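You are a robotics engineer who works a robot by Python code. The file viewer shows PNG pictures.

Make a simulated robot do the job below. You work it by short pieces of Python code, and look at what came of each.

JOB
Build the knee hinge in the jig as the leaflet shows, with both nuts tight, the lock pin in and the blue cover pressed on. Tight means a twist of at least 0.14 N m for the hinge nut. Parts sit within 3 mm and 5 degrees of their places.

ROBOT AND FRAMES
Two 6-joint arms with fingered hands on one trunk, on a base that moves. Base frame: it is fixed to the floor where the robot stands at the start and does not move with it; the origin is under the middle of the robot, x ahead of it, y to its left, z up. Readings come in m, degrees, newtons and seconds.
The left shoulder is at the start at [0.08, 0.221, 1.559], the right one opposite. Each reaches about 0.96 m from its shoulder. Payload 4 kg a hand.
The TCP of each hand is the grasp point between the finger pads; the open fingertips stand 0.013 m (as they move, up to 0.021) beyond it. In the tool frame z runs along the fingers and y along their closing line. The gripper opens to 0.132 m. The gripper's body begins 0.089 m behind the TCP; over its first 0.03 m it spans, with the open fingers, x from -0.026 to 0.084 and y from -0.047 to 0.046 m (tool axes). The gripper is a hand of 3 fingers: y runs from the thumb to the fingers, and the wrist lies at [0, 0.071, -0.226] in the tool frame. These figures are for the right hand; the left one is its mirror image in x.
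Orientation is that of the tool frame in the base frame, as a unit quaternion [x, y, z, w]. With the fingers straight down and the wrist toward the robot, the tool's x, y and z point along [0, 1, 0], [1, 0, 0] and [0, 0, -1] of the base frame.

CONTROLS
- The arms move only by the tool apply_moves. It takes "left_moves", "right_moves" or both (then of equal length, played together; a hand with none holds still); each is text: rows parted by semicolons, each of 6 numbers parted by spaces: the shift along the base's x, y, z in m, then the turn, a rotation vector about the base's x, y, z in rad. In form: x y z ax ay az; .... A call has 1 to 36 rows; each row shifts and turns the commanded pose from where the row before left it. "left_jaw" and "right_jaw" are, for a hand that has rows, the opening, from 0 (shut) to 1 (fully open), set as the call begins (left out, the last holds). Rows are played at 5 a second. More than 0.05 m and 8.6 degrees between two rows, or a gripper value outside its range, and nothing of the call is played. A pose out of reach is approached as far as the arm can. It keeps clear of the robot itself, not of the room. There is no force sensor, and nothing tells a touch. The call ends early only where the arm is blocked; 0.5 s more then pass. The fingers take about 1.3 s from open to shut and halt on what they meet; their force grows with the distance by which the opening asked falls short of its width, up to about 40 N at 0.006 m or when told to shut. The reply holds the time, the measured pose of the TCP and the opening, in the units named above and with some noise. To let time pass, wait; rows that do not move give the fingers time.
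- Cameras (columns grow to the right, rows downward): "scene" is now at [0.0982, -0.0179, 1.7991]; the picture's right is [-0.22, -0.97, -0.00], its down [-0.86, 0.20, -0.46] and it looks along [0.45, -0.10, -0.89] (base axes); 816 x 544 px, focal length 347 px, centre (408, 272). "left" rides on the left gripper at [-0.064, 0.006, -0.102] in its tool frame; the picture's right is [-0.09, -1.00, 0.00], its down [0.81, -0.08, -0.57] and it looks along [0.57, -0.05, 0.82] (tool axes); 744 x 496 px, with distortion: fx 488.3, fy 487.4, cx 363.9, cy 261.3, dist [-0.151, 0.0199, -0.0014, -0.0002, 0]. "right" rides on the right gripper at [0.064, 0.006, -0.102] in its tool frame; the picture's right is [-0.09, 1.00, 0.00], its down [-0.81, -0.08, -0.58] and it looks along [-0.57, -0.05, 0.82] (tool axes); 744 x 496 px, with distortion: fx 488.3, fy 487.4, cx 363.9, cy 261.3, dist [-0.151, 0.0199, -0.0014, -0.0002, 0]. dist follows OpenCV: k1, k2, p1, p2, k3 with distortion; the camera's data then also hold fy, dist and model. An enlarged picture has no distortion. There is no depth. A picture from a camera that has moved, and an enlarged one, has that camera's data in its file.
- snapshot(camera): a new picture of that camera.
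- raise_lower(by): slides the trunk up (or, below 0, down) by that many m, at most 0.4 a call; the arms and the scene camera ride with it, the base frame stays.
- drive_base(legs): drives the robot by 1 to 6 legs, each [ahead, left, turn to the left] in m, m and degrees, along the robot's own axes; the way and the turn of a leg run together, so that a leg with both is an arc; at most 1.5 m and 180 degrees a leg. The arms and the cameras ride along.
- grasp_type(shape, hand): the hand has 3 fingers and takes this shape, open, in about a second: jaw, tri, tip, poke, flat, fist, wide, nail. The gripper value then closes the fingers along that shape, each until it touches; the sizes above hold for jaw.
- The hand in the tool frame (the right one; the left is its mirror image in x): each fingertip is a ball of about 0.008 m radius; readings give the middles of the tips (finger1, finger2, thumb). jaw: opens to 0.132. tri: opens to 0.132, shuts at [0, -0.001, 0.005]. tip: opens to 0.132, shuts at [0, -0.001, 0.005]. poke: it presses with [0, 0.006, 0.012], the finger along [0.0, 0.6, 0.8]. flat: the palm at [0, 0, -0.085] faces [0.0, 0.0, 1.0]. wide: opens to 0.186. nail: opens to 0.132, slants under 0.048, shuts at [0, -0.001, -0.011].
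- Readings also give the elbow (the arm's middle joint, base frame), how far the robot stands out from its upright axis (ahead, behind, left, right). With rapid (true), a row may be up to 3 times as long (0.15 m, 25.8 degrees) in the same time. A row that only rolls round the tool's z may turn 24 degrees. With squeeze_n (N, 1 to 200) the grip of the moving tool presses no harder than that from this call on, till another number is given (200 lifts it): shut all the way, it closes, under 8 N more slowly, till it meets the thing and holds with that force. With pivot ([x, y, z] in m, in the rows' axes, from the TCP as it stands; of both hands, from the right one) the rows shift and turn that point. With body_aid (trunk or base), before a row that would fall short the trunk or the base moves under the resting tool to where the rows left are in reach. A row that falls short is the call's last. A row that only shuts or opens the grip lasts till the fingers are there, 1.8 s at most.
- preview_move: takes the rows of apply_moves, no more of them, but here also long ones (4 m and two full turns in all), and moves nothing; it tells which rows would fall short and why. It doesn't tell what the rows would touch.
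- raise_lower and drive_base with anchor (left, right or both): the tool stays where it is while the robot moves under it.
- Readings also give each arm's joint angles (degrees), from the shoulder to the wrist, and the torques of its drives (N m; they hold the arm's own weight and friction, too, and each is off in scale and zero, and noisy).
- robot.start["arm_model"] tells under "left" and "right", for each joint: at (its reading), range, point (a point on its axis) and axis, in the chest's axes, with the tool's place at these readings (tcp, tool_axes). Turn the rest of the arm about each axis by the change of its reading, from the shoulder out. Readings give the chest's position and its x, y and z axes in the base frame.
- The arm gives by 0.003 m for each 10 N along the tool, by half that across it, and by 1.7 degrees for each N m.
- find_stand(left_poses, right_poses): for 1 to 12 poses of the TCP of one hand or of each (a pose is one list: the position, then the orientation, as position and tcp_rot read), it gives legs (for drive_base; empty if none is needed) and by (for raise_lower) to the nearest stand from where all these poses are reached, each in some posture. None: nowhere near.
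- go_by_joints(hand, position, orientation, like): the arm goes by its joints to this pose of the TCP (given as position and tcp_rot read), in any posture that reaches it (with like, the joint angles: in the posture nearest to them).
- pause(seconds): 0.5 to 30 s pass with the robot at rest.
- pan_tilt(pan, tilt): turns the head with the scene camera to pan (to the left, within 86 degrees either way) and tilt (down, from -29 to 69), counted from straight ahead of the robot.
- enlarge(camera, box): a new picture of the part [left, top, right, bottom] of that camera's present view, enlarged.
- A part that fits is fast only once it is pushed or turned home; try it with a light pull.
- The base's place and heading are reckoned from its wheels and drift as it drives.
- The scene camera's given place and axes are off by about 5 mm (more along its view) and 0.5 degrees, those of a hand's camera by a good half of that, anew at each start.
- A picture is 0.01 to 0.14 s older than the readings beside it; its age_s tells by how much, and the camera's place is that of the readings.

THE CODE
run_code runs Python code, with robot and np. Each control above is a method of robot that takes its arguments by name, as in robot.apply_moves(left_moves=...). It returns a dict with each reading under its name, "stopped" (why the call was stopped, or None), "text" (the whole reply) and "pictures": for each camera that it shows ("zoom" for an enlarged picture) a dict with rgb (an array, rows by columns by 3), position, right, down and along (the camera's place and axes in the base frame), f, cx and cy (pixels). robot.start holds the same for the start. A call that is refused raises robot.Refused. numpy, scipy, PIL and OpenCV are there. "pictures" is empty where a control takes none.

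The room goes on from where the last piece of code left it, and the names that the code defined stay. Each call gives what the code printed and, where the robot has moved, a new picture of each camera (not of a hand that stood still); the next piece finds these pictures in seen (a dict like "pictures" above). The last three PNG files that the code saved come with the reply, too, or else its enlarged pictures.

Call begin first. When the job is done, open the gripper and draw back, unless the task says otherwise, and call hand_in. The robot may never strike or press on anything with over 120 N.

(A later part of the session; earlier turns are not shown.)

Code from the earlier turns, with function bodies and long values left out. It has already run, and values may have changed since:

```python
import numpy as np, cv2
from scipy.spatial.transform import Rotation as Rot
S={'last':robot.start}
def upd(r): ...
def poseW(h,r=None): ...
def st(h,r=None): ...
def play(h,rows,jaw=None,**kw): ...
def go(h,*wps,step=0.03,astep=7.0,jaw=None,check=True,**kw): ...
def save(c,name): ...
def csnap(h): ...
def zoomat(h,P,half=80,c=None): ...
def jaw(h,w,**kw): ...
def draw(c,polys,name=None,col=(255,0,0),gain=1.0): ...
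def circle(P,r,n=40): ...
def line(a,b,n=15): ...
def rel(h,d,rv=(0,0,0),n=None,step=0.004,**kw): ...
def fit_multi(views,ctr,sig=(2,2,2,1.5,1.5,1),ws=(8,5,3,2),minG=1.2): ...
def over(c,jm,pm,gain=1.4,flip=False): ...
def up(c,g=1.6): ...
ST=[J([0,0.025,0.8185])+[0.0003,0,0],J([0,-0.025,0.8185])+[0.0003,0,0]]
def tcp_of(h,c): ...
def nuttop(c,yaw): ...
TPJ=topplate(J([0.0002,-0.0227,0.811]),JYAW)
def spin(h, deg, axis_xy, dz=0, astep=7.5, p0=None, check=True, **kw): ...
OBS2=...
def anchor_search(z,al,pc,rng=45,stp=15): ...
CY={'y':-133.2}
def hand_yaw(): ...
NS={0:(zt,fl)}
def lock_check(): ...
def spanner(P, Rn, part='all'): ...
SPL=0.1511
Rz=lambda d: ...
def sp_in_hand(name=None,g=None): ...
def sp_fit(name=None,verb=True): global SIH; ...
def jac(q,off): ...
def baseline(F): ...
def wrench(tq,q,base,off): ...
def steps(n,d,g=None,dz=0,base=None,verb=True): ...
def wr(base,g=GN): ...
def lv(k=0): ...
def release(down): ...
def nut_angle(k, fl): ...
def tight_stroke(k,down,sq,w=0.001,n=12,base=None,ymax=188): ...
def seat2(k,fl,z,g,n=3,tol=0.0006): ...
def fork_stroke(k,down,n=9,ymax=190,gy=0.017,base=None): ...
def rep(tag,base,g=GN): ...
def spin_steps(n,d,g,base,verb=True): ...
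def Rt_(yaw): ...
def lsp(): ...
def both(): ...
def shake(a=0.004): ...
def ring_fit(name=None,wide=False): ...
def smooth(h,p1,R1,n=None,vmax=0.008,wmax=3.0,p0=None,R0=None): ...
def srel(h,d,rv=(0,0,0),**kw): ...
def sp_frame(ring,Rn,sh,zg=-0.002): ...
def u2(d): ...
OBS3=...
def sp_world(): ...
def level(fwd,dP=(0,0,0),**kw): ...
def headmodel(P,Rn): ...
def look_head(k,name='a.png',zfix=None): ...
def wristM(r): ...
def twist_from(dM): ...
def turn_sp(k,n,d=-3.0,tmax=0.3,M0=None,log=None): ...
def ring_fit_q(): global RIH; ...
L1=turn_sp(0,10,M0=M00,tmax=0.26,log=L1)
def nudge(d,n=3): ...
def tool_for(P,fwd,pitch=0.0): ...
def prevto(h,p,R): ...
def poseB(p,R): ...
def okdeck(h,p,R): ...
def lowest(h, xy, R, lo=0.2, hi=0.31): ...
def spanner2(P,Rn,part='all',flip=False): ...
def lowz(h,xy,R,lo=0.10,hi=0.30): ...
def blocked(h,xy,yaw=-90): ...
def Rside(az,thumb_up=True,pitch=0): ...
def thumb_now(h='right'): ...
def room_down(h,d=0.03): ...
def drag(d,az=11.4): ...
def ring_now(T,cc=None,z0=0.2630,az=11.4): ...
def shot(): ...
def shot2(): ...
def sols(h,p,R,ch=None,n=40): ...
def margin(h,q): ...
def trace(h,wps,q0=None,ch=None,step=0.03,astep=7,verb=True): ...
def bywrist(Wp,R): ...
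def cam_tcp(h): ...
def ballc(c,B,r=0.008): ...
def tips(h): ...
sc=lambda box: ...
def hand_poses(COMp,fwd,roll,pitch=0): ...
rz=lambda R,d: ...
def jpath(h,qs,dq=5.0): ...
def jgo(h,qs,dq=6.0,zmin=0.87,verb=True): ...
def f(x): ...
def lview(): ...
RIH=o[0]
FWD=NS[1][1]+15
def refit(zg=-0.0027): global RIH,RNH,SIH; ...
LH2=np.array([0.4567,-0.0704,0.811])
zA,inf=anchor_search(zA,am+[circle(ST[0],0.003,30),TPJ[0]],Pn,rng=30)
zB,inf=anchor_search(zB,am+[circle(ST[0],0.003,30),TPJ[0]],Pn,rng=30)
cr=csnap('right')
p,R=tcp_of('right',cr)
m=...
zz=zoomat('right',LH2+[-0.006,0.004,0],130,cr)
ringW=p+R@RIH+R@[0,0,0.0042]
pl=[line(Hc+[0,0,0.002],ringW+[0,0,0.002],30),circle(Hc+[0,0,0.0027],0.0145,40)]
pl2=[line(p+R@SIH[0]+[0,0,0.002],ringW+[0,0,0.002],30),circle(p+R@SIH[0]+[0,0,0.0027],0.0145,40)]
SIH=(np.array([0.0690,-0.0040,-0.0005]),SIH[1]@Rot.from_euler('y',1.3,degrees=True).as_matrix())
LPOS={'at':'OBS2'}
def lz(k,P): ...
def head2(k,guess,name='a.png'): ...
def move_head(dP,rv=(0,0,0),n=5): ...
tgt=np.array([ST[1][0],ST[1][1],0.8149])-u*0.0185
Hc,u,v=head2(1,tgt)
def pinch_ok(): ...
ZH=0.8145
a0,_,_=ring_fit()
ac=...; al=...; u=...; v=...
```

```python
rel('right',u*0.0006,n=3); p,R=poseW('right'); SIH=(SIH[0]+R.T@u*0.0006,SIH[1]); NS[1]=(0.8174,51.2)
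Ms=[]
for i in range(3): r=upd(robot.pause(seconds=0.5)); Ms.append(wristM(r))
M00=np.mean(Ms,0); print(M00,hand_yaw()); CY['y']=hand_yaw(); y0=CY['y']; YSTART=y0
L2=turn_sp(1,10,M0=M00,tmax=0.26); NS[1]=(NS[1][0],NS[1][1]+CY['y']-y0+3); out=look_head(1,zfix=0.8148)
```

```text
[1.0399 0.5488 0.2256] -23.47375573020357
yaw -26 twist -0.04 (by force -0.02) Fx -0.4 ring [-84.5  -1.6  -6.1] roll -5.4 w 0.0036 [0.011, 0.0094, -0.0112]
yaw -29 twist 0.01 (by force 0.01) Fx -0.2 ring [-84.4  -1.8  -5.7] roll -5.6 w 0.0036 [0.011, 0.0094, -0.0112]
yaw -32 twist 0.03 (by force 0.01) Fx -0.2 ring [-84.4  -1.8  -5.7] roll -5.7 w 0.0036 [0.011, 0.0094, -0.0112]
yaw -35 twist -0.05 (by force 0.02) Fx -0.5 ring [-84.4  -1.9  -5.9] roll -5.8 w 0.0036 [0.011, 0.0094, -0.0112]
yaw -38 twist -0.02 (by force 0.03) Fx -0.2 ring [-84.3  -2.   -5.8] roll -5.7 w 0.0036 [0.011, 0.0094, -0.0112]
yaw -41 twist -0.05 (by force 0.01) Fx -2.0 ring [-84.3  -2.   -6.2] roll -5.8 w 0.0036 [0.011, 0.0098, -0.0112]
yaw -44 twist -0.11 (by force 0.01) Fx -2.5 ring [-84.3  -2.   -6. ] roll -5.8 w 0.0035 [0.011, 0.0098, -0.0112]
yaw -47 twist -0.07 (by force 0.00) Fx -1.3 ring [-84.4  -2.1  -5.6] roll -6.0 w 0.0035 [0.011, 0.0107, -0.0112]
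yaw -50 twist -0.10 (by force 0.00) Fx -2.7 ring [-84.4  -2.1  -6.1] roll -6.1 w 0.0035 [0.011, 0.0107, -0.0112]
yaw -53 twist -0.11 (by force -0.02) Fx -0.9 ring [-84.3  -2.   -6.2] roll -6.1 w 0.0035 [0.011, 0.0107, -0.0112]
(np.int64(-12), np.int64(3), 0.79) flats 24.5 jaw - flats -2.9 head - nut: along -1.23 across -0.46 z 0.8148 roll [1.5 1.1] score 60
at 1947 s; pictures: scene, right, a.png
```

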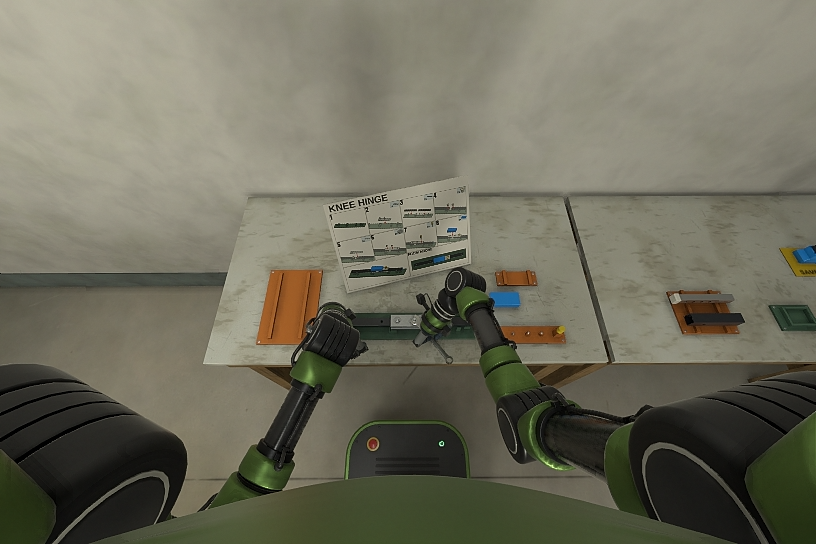

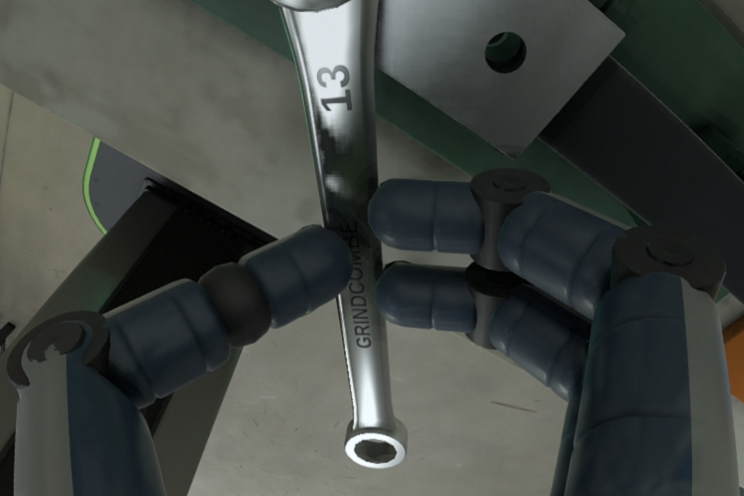

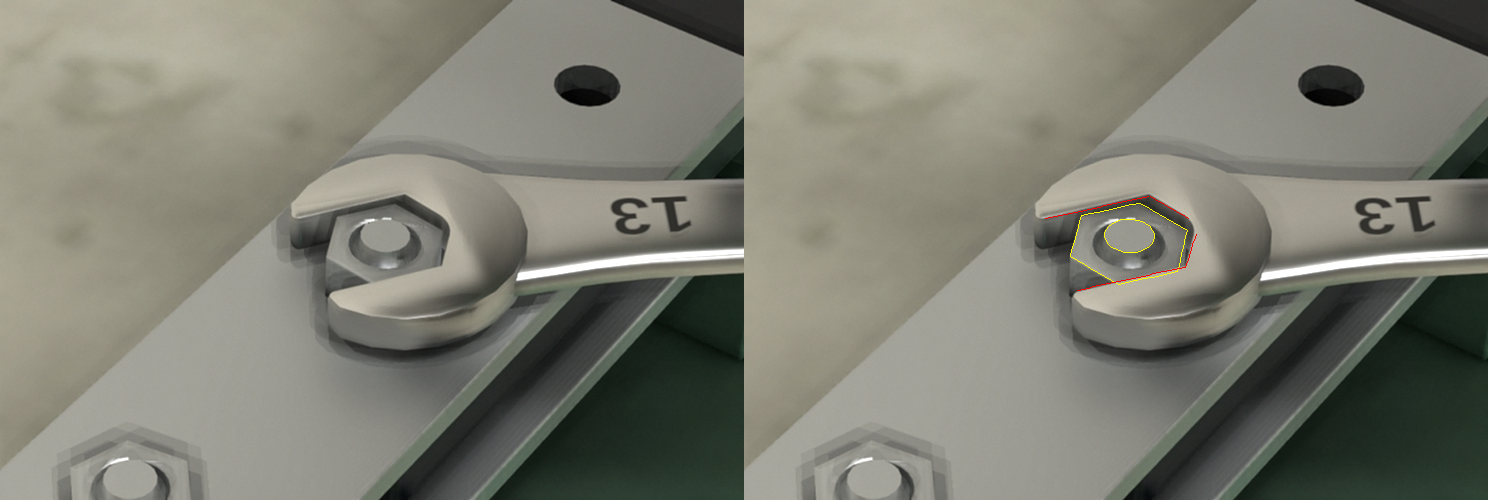

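```python
NS[1]=(0.8174,out[4]%60); y0=CY['y']
L2=turn_sp(1,14,M0=M00,tmax=0.26,log=L2); NS[1]=(NS[1][0],NS[1][1]+CY['y']-y0); out=look_head(1,zfix=0.8148); print('turned',CY['y']-YSTART)
```

```text
yaw -56 twist -0.09 (by force 0.02) Fx -0.9 ring [-84.4  -2.1  -6. ] roll -6.0 w 0.0035 [0.011, 0.0107, -0.0112]
yaw -59 twist -0.05 (by force -0.01) Fx -1.5 ring [-84.5  -1.9  -5.7] roll -6.0 w 0.0035 [0.011, 0.0096, -0.0112]
yaw -62 twist -0.07 (by force 0.04) Fx -2.0 ring [-84.5  -2.1  -6.2] roll -6.0 w 0.0035 [0.011, 0.0096, -0.0112]
yaw -65 twist -0.13 (by force -0.05) Fx -2.8 ring [-84.5  -1.7  -5.9] roll -6.0 w 0.0035 [0.011, 0.0096, -0.0112]
yaw -68 twist -0.13 (by force -0.07) Fx -0.9 ring [-84.3  -1.5  -6. ] roll -5.8 w 0.0035 [0.011, 0.01, -0.0112]
yaw -71 twist -0.13 (by force -0.03) Fx -2.1 ring [-84.3  -1.7  -6.4] roll -5.5 w 0.0033 [0.011, 0.01, -0.0112]
yaw -74 twist -0.15 (by force -0.05) Fx -2.3 ring [-84.2  -1.6  -5.9] roll -5.6 w 0.0035 [0.011, 0.01, -0.0112]
yaw -77 twist -0.14 (by force -0.05) Fx -3.8 ring [-84.4  -1.6  -6.1] roll -5.5 w 0.0035 [0.011, 0.01, -0.0112]
yaw -80 twist -0.15 (by force -0.07) Fx -3.2 ring [-84.3  -1.3  -5.9] roll -5.5 w 0.0035 [0.011, 0.01, -0.0112]
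yaw -83 twist -0.17 (by force -0.05) Fx -2.9 ring [-84.4  -1.4  -6.2] roll -5.6 w 0.0035 [0.011, 0.01, -0.0112]
yaw -86 twist -0.04 (by force 0.05) Fx -3.7 ring [-84.2  -2.   -6.2] roll -5.6 w 0.0035 [0.0105, 0.01, -0.0112]
yaw -89 twist -0.19 (by force -0.02) Fx -3.6 ring [-84.   -1.7  -6.5] roll -5.4 w 0.0035 [0.0105, 0.01, -0.0112]
yaw -92 twist -0.08 (by force 0.03) Fx -3.9 ring [-84.2  -2.1  -6.1] roll -5.7 w 0.0035 [0.0105, 0.01, -0.0112]
yaw -95 twist -0.12 (by force 0.06) Fx -4.8 ring [-84.2  -2.1  -6.1] roll -5.6 w 0.0035 [0.0105, 0.01, -0.0112]
(np.int64(-12), np.int64(2), 0.86) flats 42.8 jaw - flats -3.3 head - nut: along -0.86 across -0.30 z 0.8148 roll [1.9 0.2] score 56
turned -72.0
at 1971 s; pictures: scene, right, a.png
```

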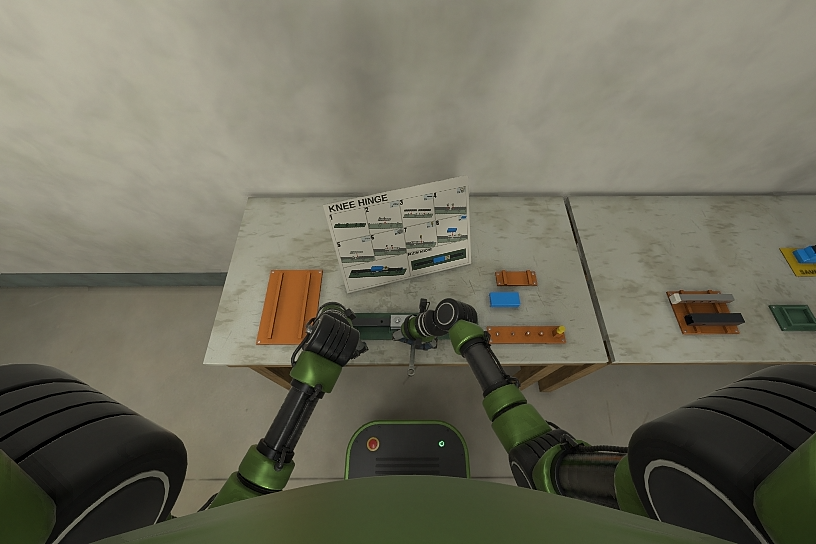

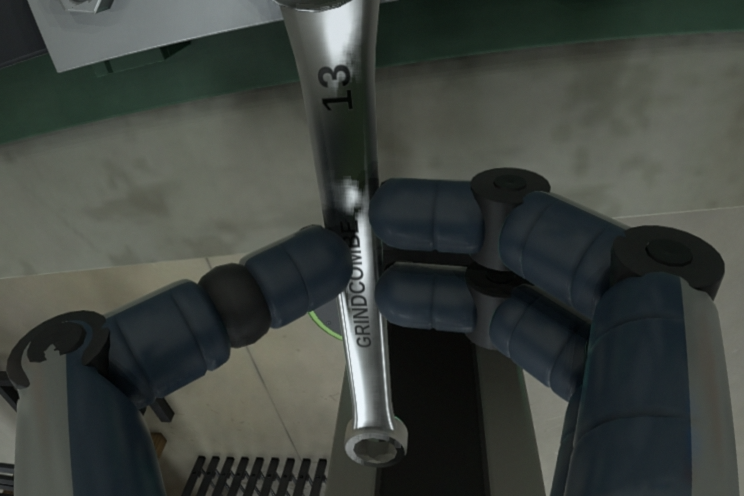

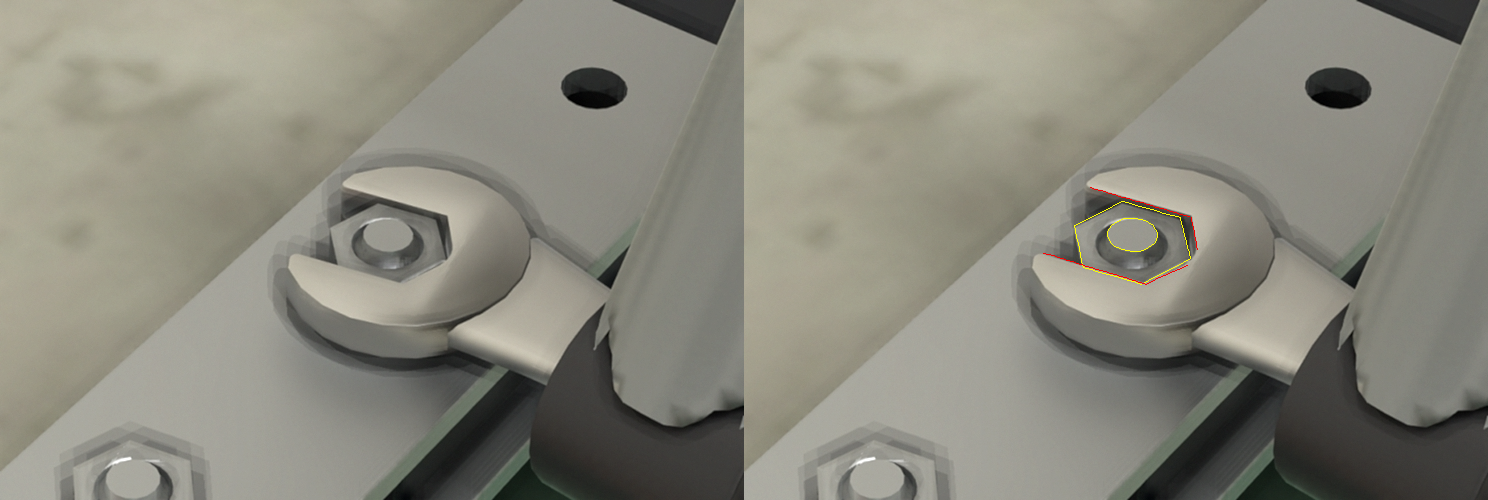

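```python
print([(round(l[0]),np.round(l[1],2).tolist(),round(l[3][1]*1000,1)) for l in L1])
print([(round(l[0]),np.round(l[1],2).tolist(),round(l[3][1]*1000,1)) for l in L2[::2]])
NS[1]=(0.8174,out[4]%60)
Ms=[nudge(d) for d in (1.5,1.5,1.0,-0.7,-0.7,-0.7)]
Ml=np.mean([l[1] for l in L2[-3:]],0); print('loaded minus unloaded',twist_from(Ml-np.mean(Ms[-3:],0)))
```

```text
[(-60, [0.95, 0.02, -0.07], np.float64(-1.0)), (-63, [1.35, 0.35, 0.13], np.float64(0.1)), (-66, [1.22, 0.06, 0.04], np.float64(0.7)), (-69, [1.26, 0.49, 0.17], np.float64(0.8)), (-72, [1.29, 0.25, 0.11], np.float64(0.9)), (-75, [1.34, 0.12, 0.02], np.float64(0.8)), (-78, [1.3, 0.27, 0.1], np.float64(0.9)), (-81, [1.15, 0.02, 0.04], np.float64(1.3)), (-84, [1.14, 0.03, 0.09], np.float64(1.6)), (-87, [1.15, 0.44, 0.25], np.float64(1.7)), (-90, [1.12, 0.37, 0.2], np.float64(1.7)), (-93, [1.19, 0.26, 0.11], np.float64(1.7)), (-96, [1.14, 0.62, 0.34], np.float64(1.9)), (-99, [1.36, 0.38, 0.21], np.float64(2.0)), (-102, [1.17, 0.48, 0.23], np.float64(2.6))]
[(-26, [0.98, 0.46, 0.17], np.float64(-1.6)), (-32, [1.08, 0.49, 0.23], np.float64(-1.8)), (-38, [1.12, 0.51, 0.17], np.float64(-2.0)), (-44, [1.08, -0.01, -0.08], np.float64(-2.0)), (-50, [1.05, -0.05, -0.07], np.float64(-2.1)), (-56, [1.1, 0.34, 0.05], np.float64(-2.1)), (-62, [1.16, 0.09, -0.03], np.float64(-2.1)), (-68, [0.82, 0.35, 0.1], np.float64(-1.5)), (-74, [0.89, 0.03, -0.04], np.float64(-1.6)), (-80, [0.83, -0.16, -0.08], np.float64(-1.3)), (-86, [1.19, -0.28, -0.13], np.float64(-2.0)), (-92, [1.15, -0.33, -0.17], np.float64(-2.1))]
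yaw -94.0 twist -0.16 (force -0.06) Fx -1.6 [0.86 0.19 0.  ] ring [-84.1  -2.2  -6.7]
yaw -92.5 twist -0.16 (force -0.06) Fx -1.1 [0.86 0.3  0.04] ring [-84.3  -2.1  -6.3]
yaw -91.5 twist -0.15 (force -0.04) Fx -1.2 [0.9  0.28 0.04] ring [-84.2  -2.2  -6.3]
yaw -92.2 twist -0.14 (force -0.04) Fx -0.5 [0.91 0.43 0.09] ring [-84.3  -2.2  -5.9]
yaw -92.9 twist -0.15 (force -0.03) Fx -0.9 [0.94 0.35 0.04] ring [-84.4  -2.3  -6.2]
yaw -93.6 twist -0.25 (force -0.07) Fx -2.9 [ 0.82 -0.11 -0.16] ring [-84.2  -2.1  -6.3]
loaded minus unloaded (np.float64(0.04809652679178236), np.float64(0.07169761033009367), np.float64(-2.6201149586236516))
at 1979 s; pictures: scene, 3646_zoom.png, 3651_zoom.png, 3656_zoom.png
```

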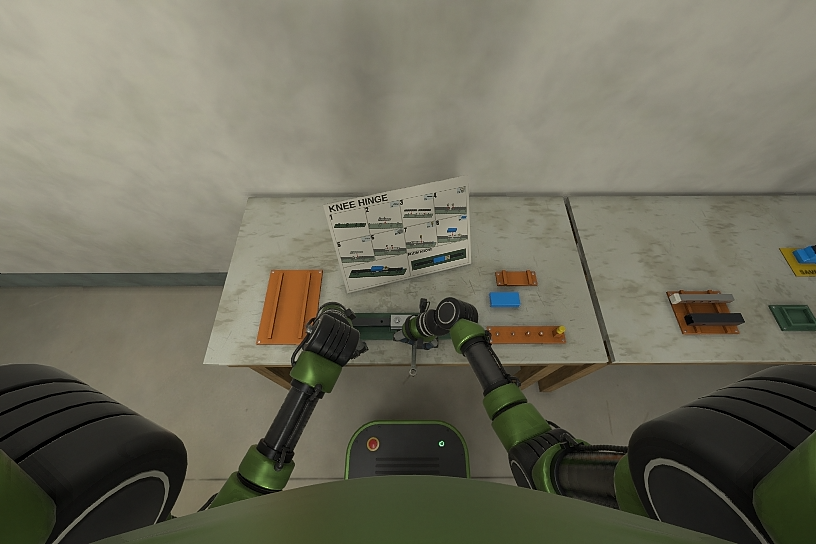

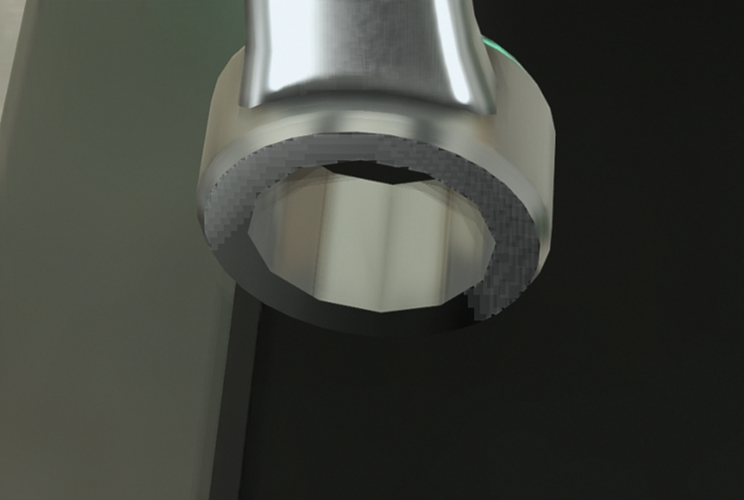

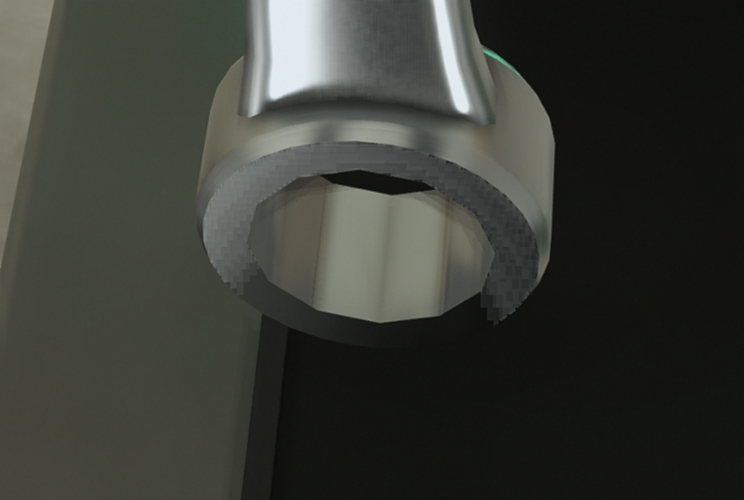

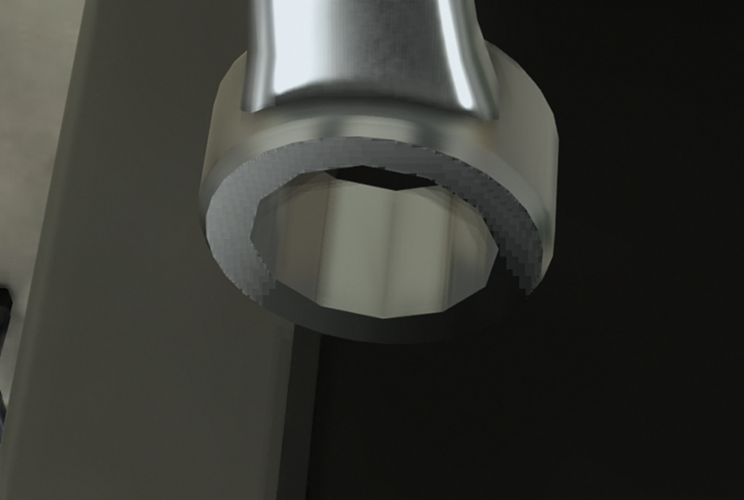

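```python
M00=np.mean(Ms[-5:-1],0); y0=CY['y']; NS[1]=(0.8174,42.8)
L2=turn_sp(1,13,M0=M00,tmax=0.26,log=L2); NS[1]=(NS[1][0],NS[1][1]+CY['y']+95.5); print('turned',CY['y']-YSTART); st('right')
go('left',OBS2,step=0.02); LPOS['at']='OBS2'; upd(robot.pause(seconds=0.5)); save(up(zoomat('left',ST[1],62),1.4),'a.png')
```

```text
yaw -97 twist 0.08 (by force 0.08) Fx -1.9 ring [-84.3  -2.1  -5.2] roll -5.7 w 0.0029 [0.0111, 0.01, -0.0112]
yaw -100 twist 0.08 (by force 0.09) Fx -1.2 ring [-84.5  -2.1  -5.5] roll -5.8 w 0.0029 [0.0111, 0.01, -0.0112]
yaw -103 twist 0.04 (by force 0.06) Fx -0.8 ring [-84.5  -1.8  -5.8] roll -5.7 w 0.0029 [0.0111, 0.01, -0.0112]
yaw -106 twist 0.08 (by force 0.09) Fx -0.7 ring [-84.3  -2.   -6.2] roll -5.7 w 0.0029 [0.0111, 0.01, -0.0112]
yaw -109 twist 0.05 (by force 0.05) Fx -0.7 ring [-84.4  -1.8  -6.1] roll -5.8 w 0.0031 [0.0111, 0.01, -0.0112]
yaw -112 twist 0.04 (by force 0.07) Fx -1.1 ring [-84.4  -1.8  -6.1] roll -5.7 w 0.0031 [0.0111, 0.01, -0.0112]
yaw -115 twist 0.09 (by force 0.08) Fx -2.1 ring [-84.3  -2.1  -6.2] roll -5.9 w 0.0031 [0.0111, 0.01, -0.0112]
yaw -118 twist -0.01 (by force 0.03) Fx -2.0 ring [-84.4  -1.8  -6. ] roll -6.0 w 0.0036 [0.0111, 0.01, -0.0112]
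yaw -121 twist 0.04 (by force 0.08) Fx -2.9 ring [-84.3  -2.   -6. ] roll -6.0 w 0.0036 [0.0111, 0.01, -0.0112]
yaw -124 twist 0.08 (by force 0.09) Fx -3.1 ring [-84.3  -2.   -6.2] roll -6.0 w 0.0036 [0.0111, 0.01, -0.0112]
yaw -127 twist 0.06 (by force 0.05) Fx -2.7 ring [-84.4  -1.9  -5.8] roll -6.2 w 0.0034 [0.0111, 0.01, -0.0112]
yaw -130 twist 0.01 (by force 0.02) Fx -3.0 ring [-84.4  -1.4  -5.7] roll -6.2 w 0.0034 [0.0111, 0.01, -0.0112]
yaw -133 twist 0.12 (by force 0.03) Fx -3.6 ring [-84.4  -1.6  -6. ] roll -6.1 w 0.0035 [0.0111, 0.01, -0.0112]
turned -109.1
right p [0.4023 0.0212 0.8168] yaw -132.2 z [ 0.051  0.08  -0.995] w 0.0035 q [-33.4, -6.9, 0.0, 82.3, 20.7, -33.0, 152.6] t 2001.0
at 2003 s; pictures: scene, right, left, a.png
```

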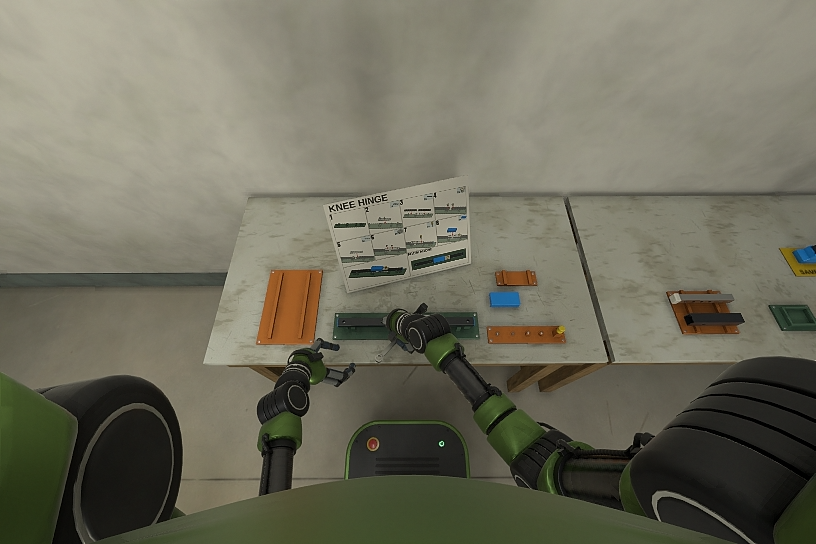

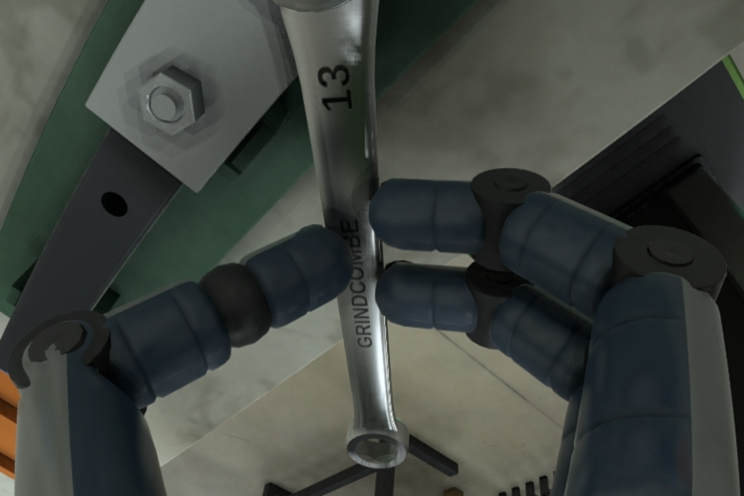

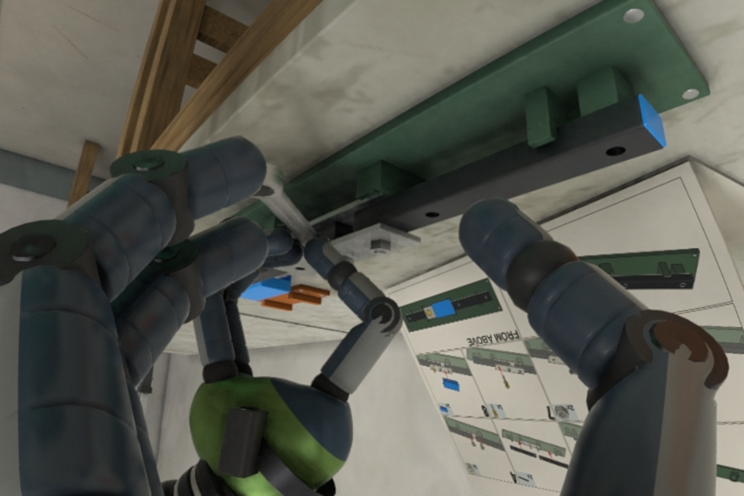

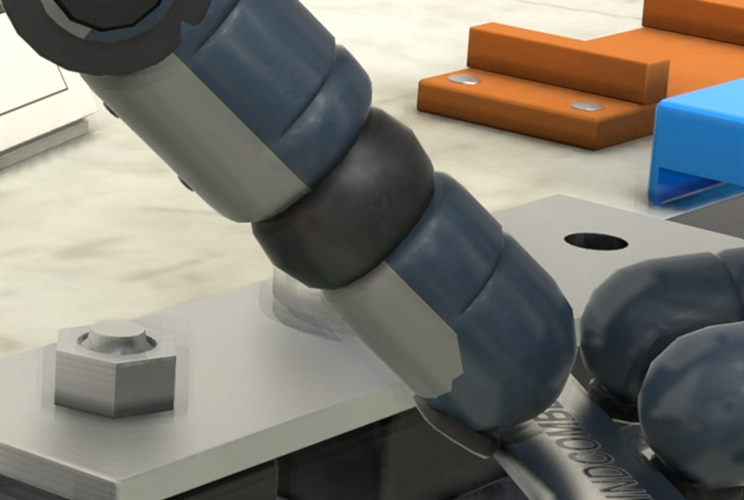

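```python
nudge(1.8)
def withdraw(steps_=(0.002,0.003,0.004,0.005,0.006)):
    Rn=sp_world()[1]; u=u2(np.degrees(np.arctan2(Rn[1,0],Rn[0,0]))+15); a0,_,_=ring_fit_q()
    for s in steps_:
        rel('right',-u*s,n=5); a_,Rn_,_=ring_fit_q(); r=S['last']; print('  back',s,'ring',(a_*1000).round(1),'roll %.1f'%np.degrees(Rn_[1,2]),r['right_width'],[t[1] for t in r['right_fingertips']],wristM(r).round(2))
        if not pinch_ok() or abs(a_[0]-a0[0])>0.001 or abs(a_[2]-a0[2])>0.0015 or abs(a_[1]-a0[1])>0.002: print('STOP'); return False
    return True
ok=withdraw(); print(ok)
save(up(zoomat('left',ST[1],62),1.4),'a.png')
```

```text
yaw -130.8 twist -0.05 (force -0.09) Fx -3.5 [ 0.63 -0.43 -0.16] ring [-84.3  -2.   -6.5]
  back 0.002 ring [-84.4  -2.   -6.1] roll -6.1 0.0034 [0.0111, 0.01, -0.0112] [ 0.63 -0.48 -0.11]
  back 0.003 ring [-84.4  -2.2  -6.5] roll -6.2 0.0034 [0.0111, 0.0099, -0.0112] [ 0.63 -0.38 -0.15]
  back 0.004 ring [-84.4  -2.1  -6.6] roll -6.0 0.0034 [0.0111, 0.0099, -0.0112] [ 0.52 -1.49 -0.57]
  back 0.005 ring [-84.3  -2.3  -6.7] roll -6.3 0.0034 [0.0111, 0.0099, -0.0112] [ 0.59 -0.16 -0.03]
  back 0.006 ring [-84.3  -1.9  -6.7] roll -6.3 0.0034 [0.0111, 0.0099, -0.0112] [ 0.61 -0.24 -0.12]
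True
at 2012 s; pictures: scene, right, a.png
```

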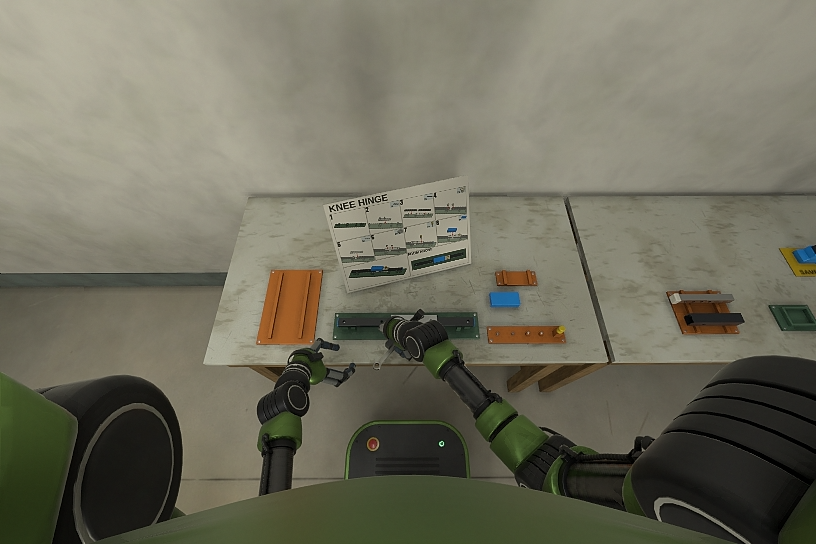

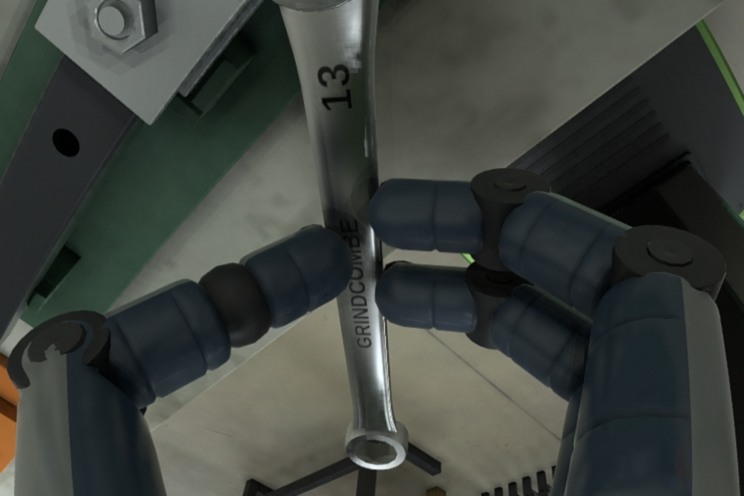

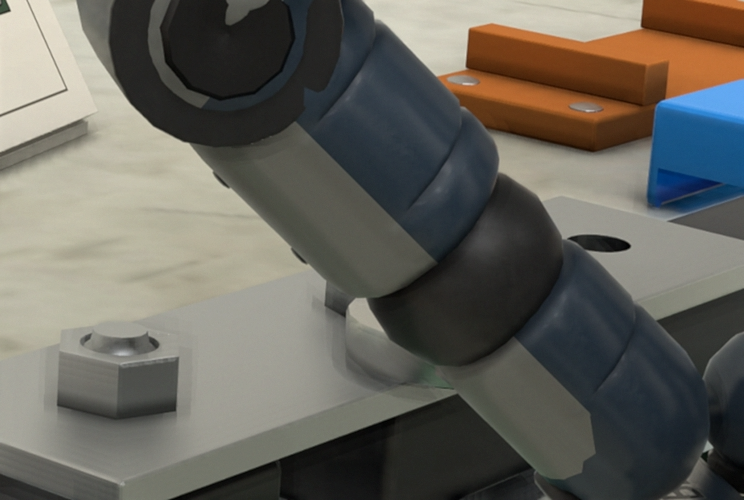

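```python
rel('right',[0,0,0.003],n=5); ring_fit(); srel('right',[0,0,0.011],vmax=0.003); ring_fit()
ZR=0.829; FWD=20.4
def head_to(P,fwd,pitch=1.8,**kw): return smooth('right',*tool_for(P,fwd,pitch),**kw)
head_to([ST[1][0],ST[1][1],ZR],-10,vmax=0.005,wmax=2.5); head_to([ST[1][0],ST[1][1],ZR],FWD+3,vmax=0.005,wmax=2.5); CY['y']=hand_yaw(); ring_fit()
FREE=[]
for i in range(23):
    p,R=poseW('right'); spin('right',-3,(p+R@SIH[0])[:2],p0=p,astep=0.75+1e-6); CY['y']-=3
    if not S['ok'] or not pinch_ok(): break
    r=upd(robot.pause(seconds=0.5)); FREE.append((CY['y'],*wristM(r)))
FREE=np.array(FREE); print(FREE.round(2).tolist()); ring_fit()
print([(round(l[0]),round(l[1][0],2)) for l in L2[14:]])
```

```text
ring [-84.15  -1.88  -6.76] n [ 2.1 -6.3] 0.95 shank y -0.23 w 0.0034 [[0.0122, 0.0111, -0.0103], [-0.0122, 0.0099, -0.0111], [0.0, -0.0112, -0.0121]]
  ring [-84.19  -1.86  -6.73] n [ 2.1 -6.2] 0.98 shank y -0.26 w 0.0034 [[0.0122, 0.0111, -0.0103], [-0.0122, 0.0099, -0.0111], [0.0, -0.0112, -0.0121]]
  ring [-84.13  -1.03  -6.93] n [ 2.3 -2.8] 1.0 shank y -0.05 w 0.0033 [[0.012, 0.0114, -0.0107], [-0.0123, 0.0117, -0.0103], [-0.0003, -0.0095, -0.0121]]
[[-69.18, 0.8, -0.24, -0.13], [-72.18, 0.74, -0.24, -0.11], [-75.18, 0.72, -0.24, -0.11], [-78.18, 0.73, -0.24, -0.11], [-81.18, 0.7, -0.21, -0.11], [-84.18, 0.7, -0.23, -0.13]]
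  ring [-84.5   -3.08  -7.8 ] n [ 1.2 -2.5] 0.43 shank y 0.87 w 0.0014 [[0.0128, 0.0035, -0.0149], [-0.0119, 0.0099, -0.0116], [-0.0001, -0.0099, -0.0113]]
[(-68, np.float64(0.82)), (-71, np.float64(0.96)), (-74, np.float64(0.89)), (-77, np.float64(0.88)), (-80, np.float64(0.83)), (-83, np.float64(0.88)), (-86, np.float64(1.19)), (-89, np.float64(0.97)), (-92, np.float64(1.15)), (-95, np.float64(1.22)), (-97, np.float64(1.14)), (-100, np.float64(1.19)), (-103, np.float64(1.08)), (-106, np.float64(1.17)), (-109, np.float64(1.05)), (-112, np.float64(1.13)), (-115, np.float64(1.15)), (-118, np.float64(1.0)), (-121, np.float64(1.15)), (-124, np.float64(1.17)), (-127, np.float64(1.07)), (-130, np.float64(0.98)), (-133, np.float64(1.0))]
at 2035 s; pictures: scene, right, 3763_zoom.png, 3770_zoom.png, 3792_zoom.png
```

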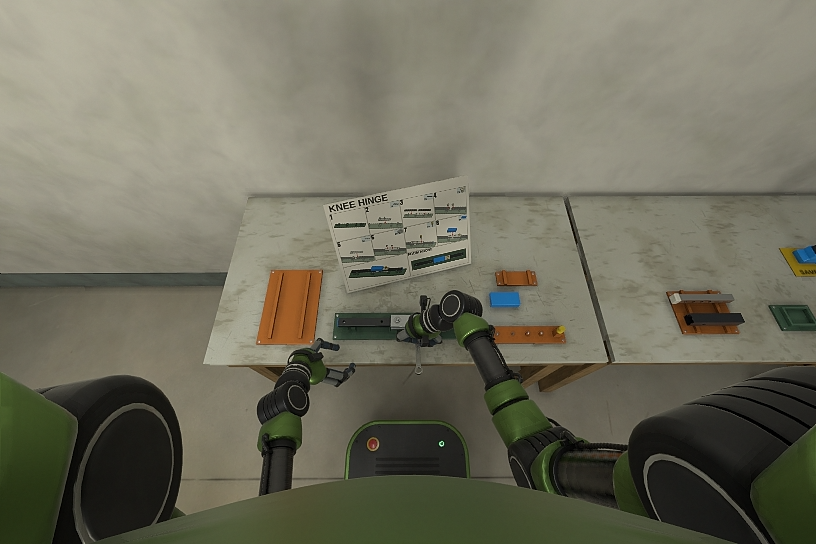

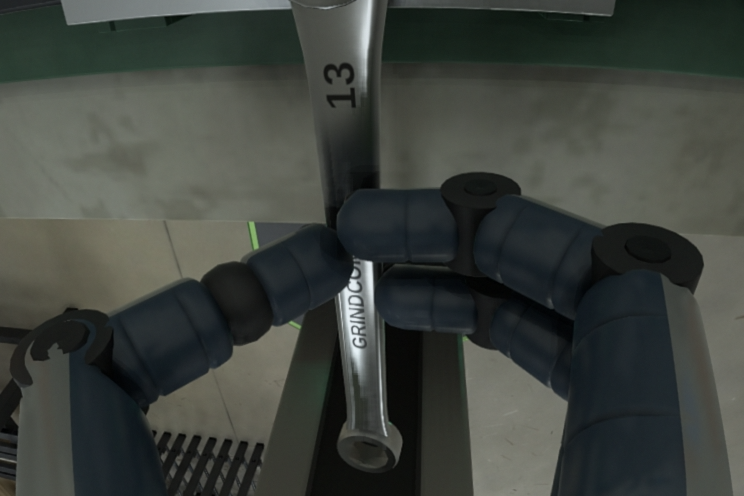

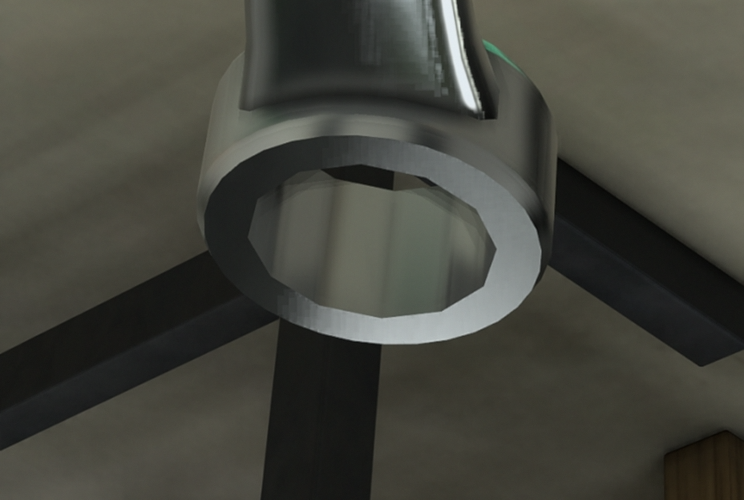

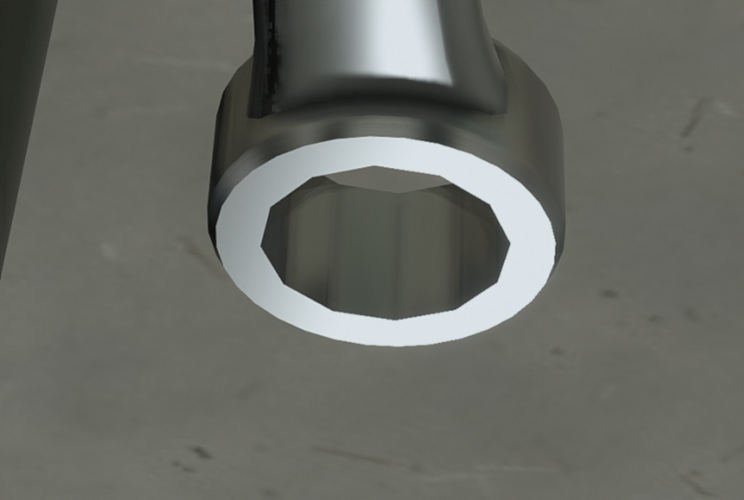

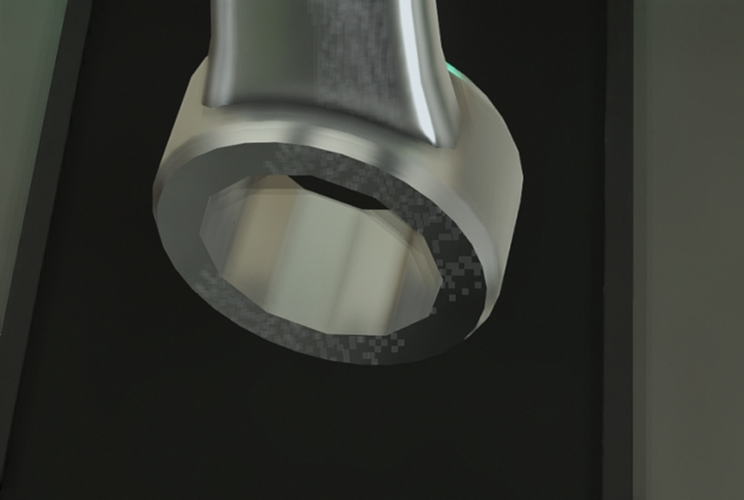

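```python
p,R=poseW('right'); d=np.array([0.4575,-0.062,p[2]-0.002])-p; n=13
s=np.diff((1-np.cos(np.linspace(0,np.pi,n+1)))/2); rows=[np.r_[d*k,0,0,0] for k in s]
s=np.diff((1-np.cos(np.linspace(0,np.pi,7)))/2); rows+=[np.r_[0,0,-0.0115*k,0,0,0] for k in s]
play('right',rows); tips('right'); st('right')
save(up(zoomat('left',[0.456,-0.06,0.815],110),1.4),'a.png')
```

```text
right 0.0 [[0.0122, 0.0016, -0.014], [-0.0127, 0.0127, -0.0079], [0.0003, -0.0084, -0.0103]]
right p [ 0.4578 -0.0615  0.8154] yaw -86.8 z [-0.018  0.094 -0.995] w 0.0 q [-10.3, 5.2, 0.0, 68.9, 47.3, -74.7, 83.6] t 2039.5
at 2040 s; pictures: scene, right, a.png
```

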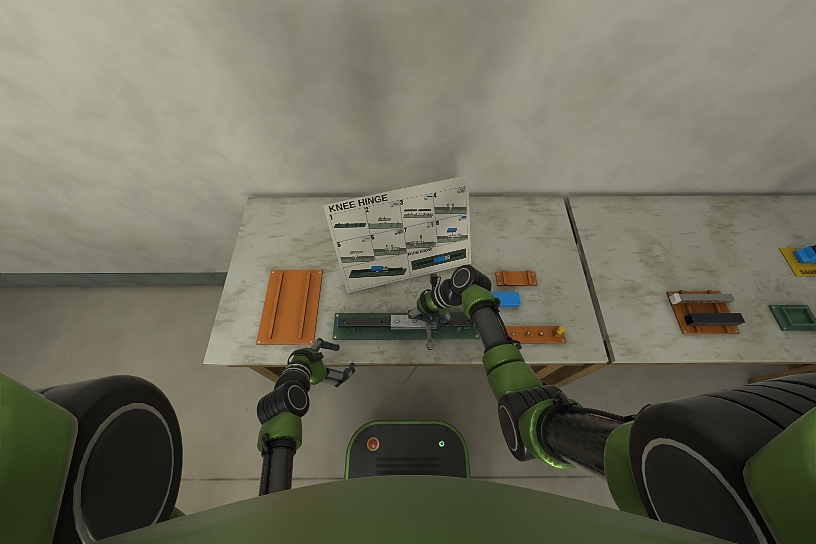

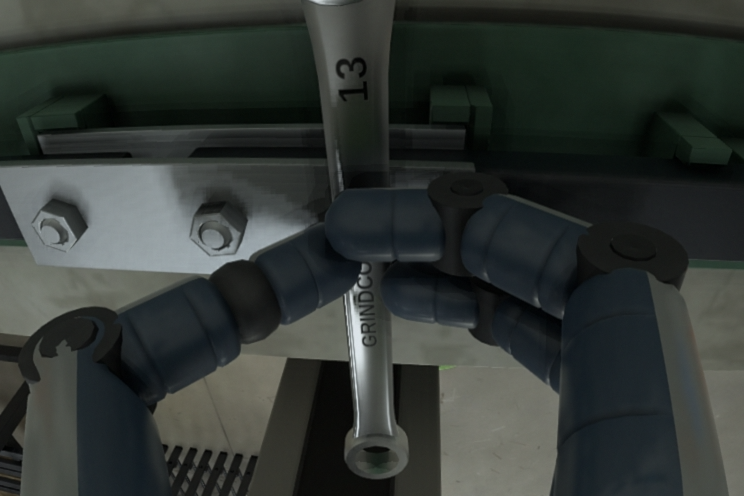

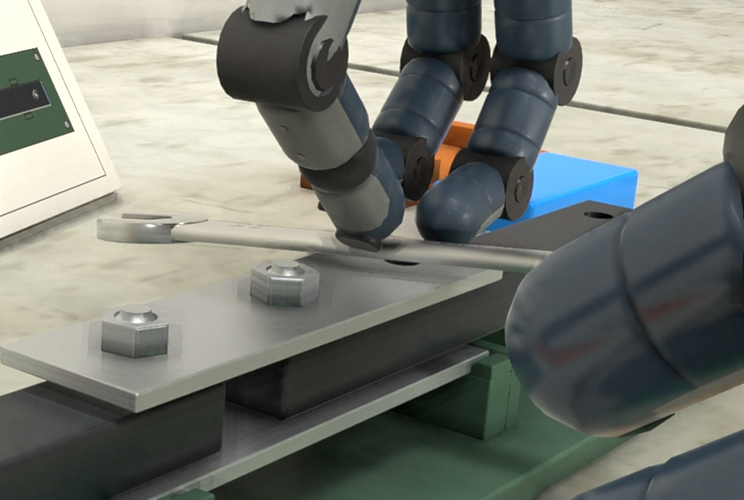

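```python
rel('right',[0,0,-0.001],n=3); a=up(zoomat('left',[0.456,-0.06,0.815],70),1.4); tips('right')
jaw('right',0.02,squeeze_n=5); upd(robot.pause(seconds=1)); tips('right'); b=up(zoomat('left',[0.456,-0.06,0.815],70),1.4)
save(np.hstack([a,b]),'a.png')
```

```text
right 0.0 [[0.0122, 0.0016, -0.014], [-0.0127, 0.0127, -0.0079], [0.0001, -0.0076, -0.0106]]
right 0.02 [[0.0119, 0.0179, -0.011], [-0.0122, 0.0195, -0.0101], [0.0002, -0.0193, -0.0113]]
at 2043 s; pictures: scene, right, a.png
```

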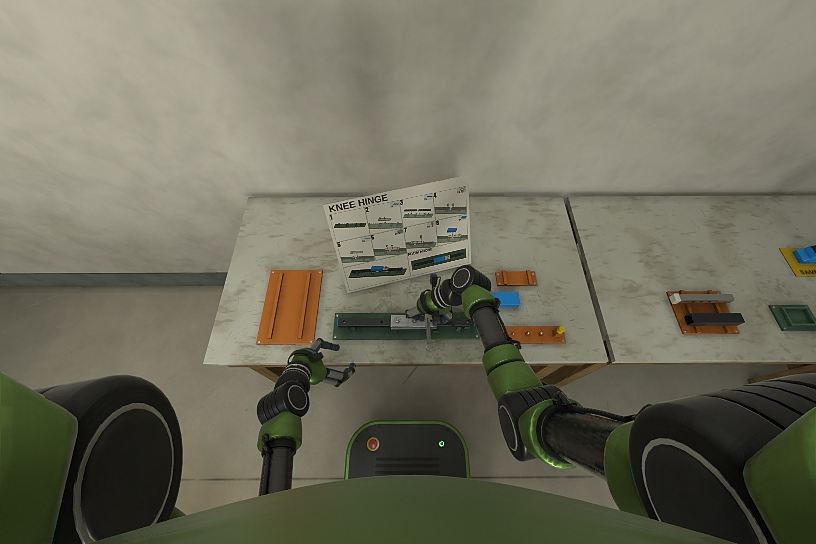

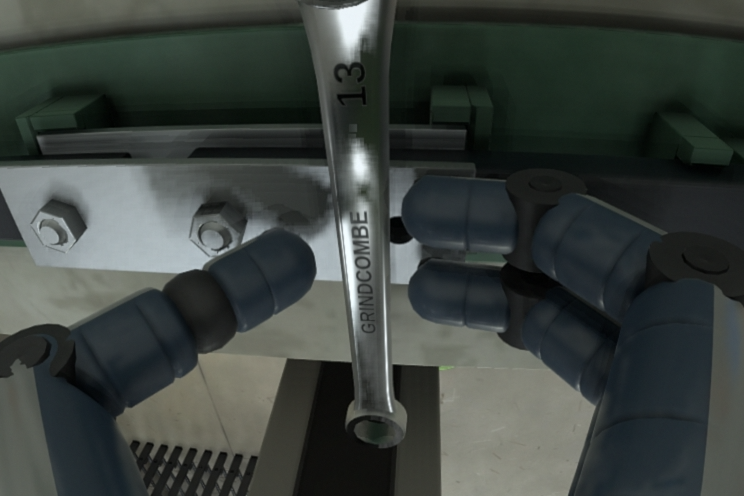

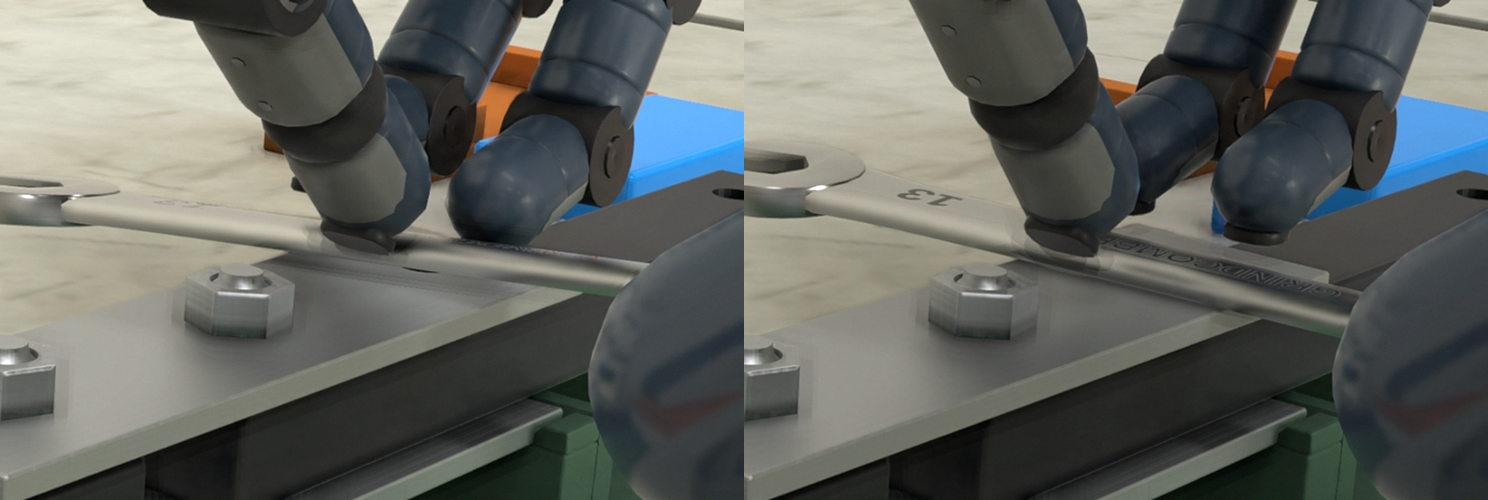

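```python
rel('right',[0,0,0.006],n=4); p,R=poseW('right'); smooth('right',[p[0],p[1],0.823],-87,vmax=0.003); upd(robot.pause(seconds=0.5))
def lying(guess_com,fwd,zmid,name='a.png'):
    c=csnap('right'); Rn=Rz(fwd); ring=np.array([guess_com[0],guess_com[1],zmid])+Rn@[-0.0812,0,0.0042]; z=zoomat('right',ring,62,c); z['position']=c['position']
    mk=lambda C:spanner(C+Rn@[SPL,0,-0.0042],Rn,'ring')+[circle([0,0,0],0.0104,50)@Rn.T+C]; best=None
    for dx in (-0.003,0,0.003):
        for dy in (-0.003,0,0.003):
            C=ring+[dx,dy,0]; m=mk(C); x,tf,info=fit_multi([(z,m)],C,sig=(2,2,0.3,1,0.5,2),ws=(12,8,5,3,2))
            if best is None or info['inl']*info['n']>best[0]: best=(info['inl']*info['n'],C+x[:3],tf(m),info['inl'])
    g=best[1]+Rn@[0.114,0,-0.003]; ms=[np.c_[np.linspace(-0.012,0.012,30),s*np.linspace(0.0071,0.0078,30),np.zeros(30)]@Rn.T+g for s in (1,-1)]; b2=None
    for dy in (-0.003,0,0.003):
        m2=[m+Rn@[0,dy,0] for m in ms]; x2,tf2,i2=fit_multi([(c,m2)],g,sig=(1.5,1.5,0.01,0.01,0.01,0.5),ws=(8,6,4,3,2)); sc_=i2['inl']*i2['n']
        if b2 is None or sc_>b2[0]: b2=(sc_,g+Rn@[0,dy,0]+x2[:3],tf2(m2))
    d=b2[1]-best[1]; fw=np.degrees(np.arctan2(d[1],d[0])); com=best[1]+u2(fw)*0.0815; com[2]=zmid
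    p,R=tcp_of('right',c); print('ring',best[1].round(4),best[3],'fwd %.1f'%fw,'grip point',com.round(4),'tcp',p.round(4))
    save(np.hstack([draw(z,best[2],gain=1.3)[:496],draw(c,b2[2],gain=1.3)]),name); return com,fw,p
com,fw,p=lying([0.4565,-0.0615],3,0.813)
```

```text
ring [ 0.3759 -0.0628  0.8168] 0.68 fwd 1.3 grip point [ 0.4574 -0.0609  0.813 ] tcp [ 0.4567 -0.0605  0.8236]
at 2045 s; pictures: scene, right, a.png
```

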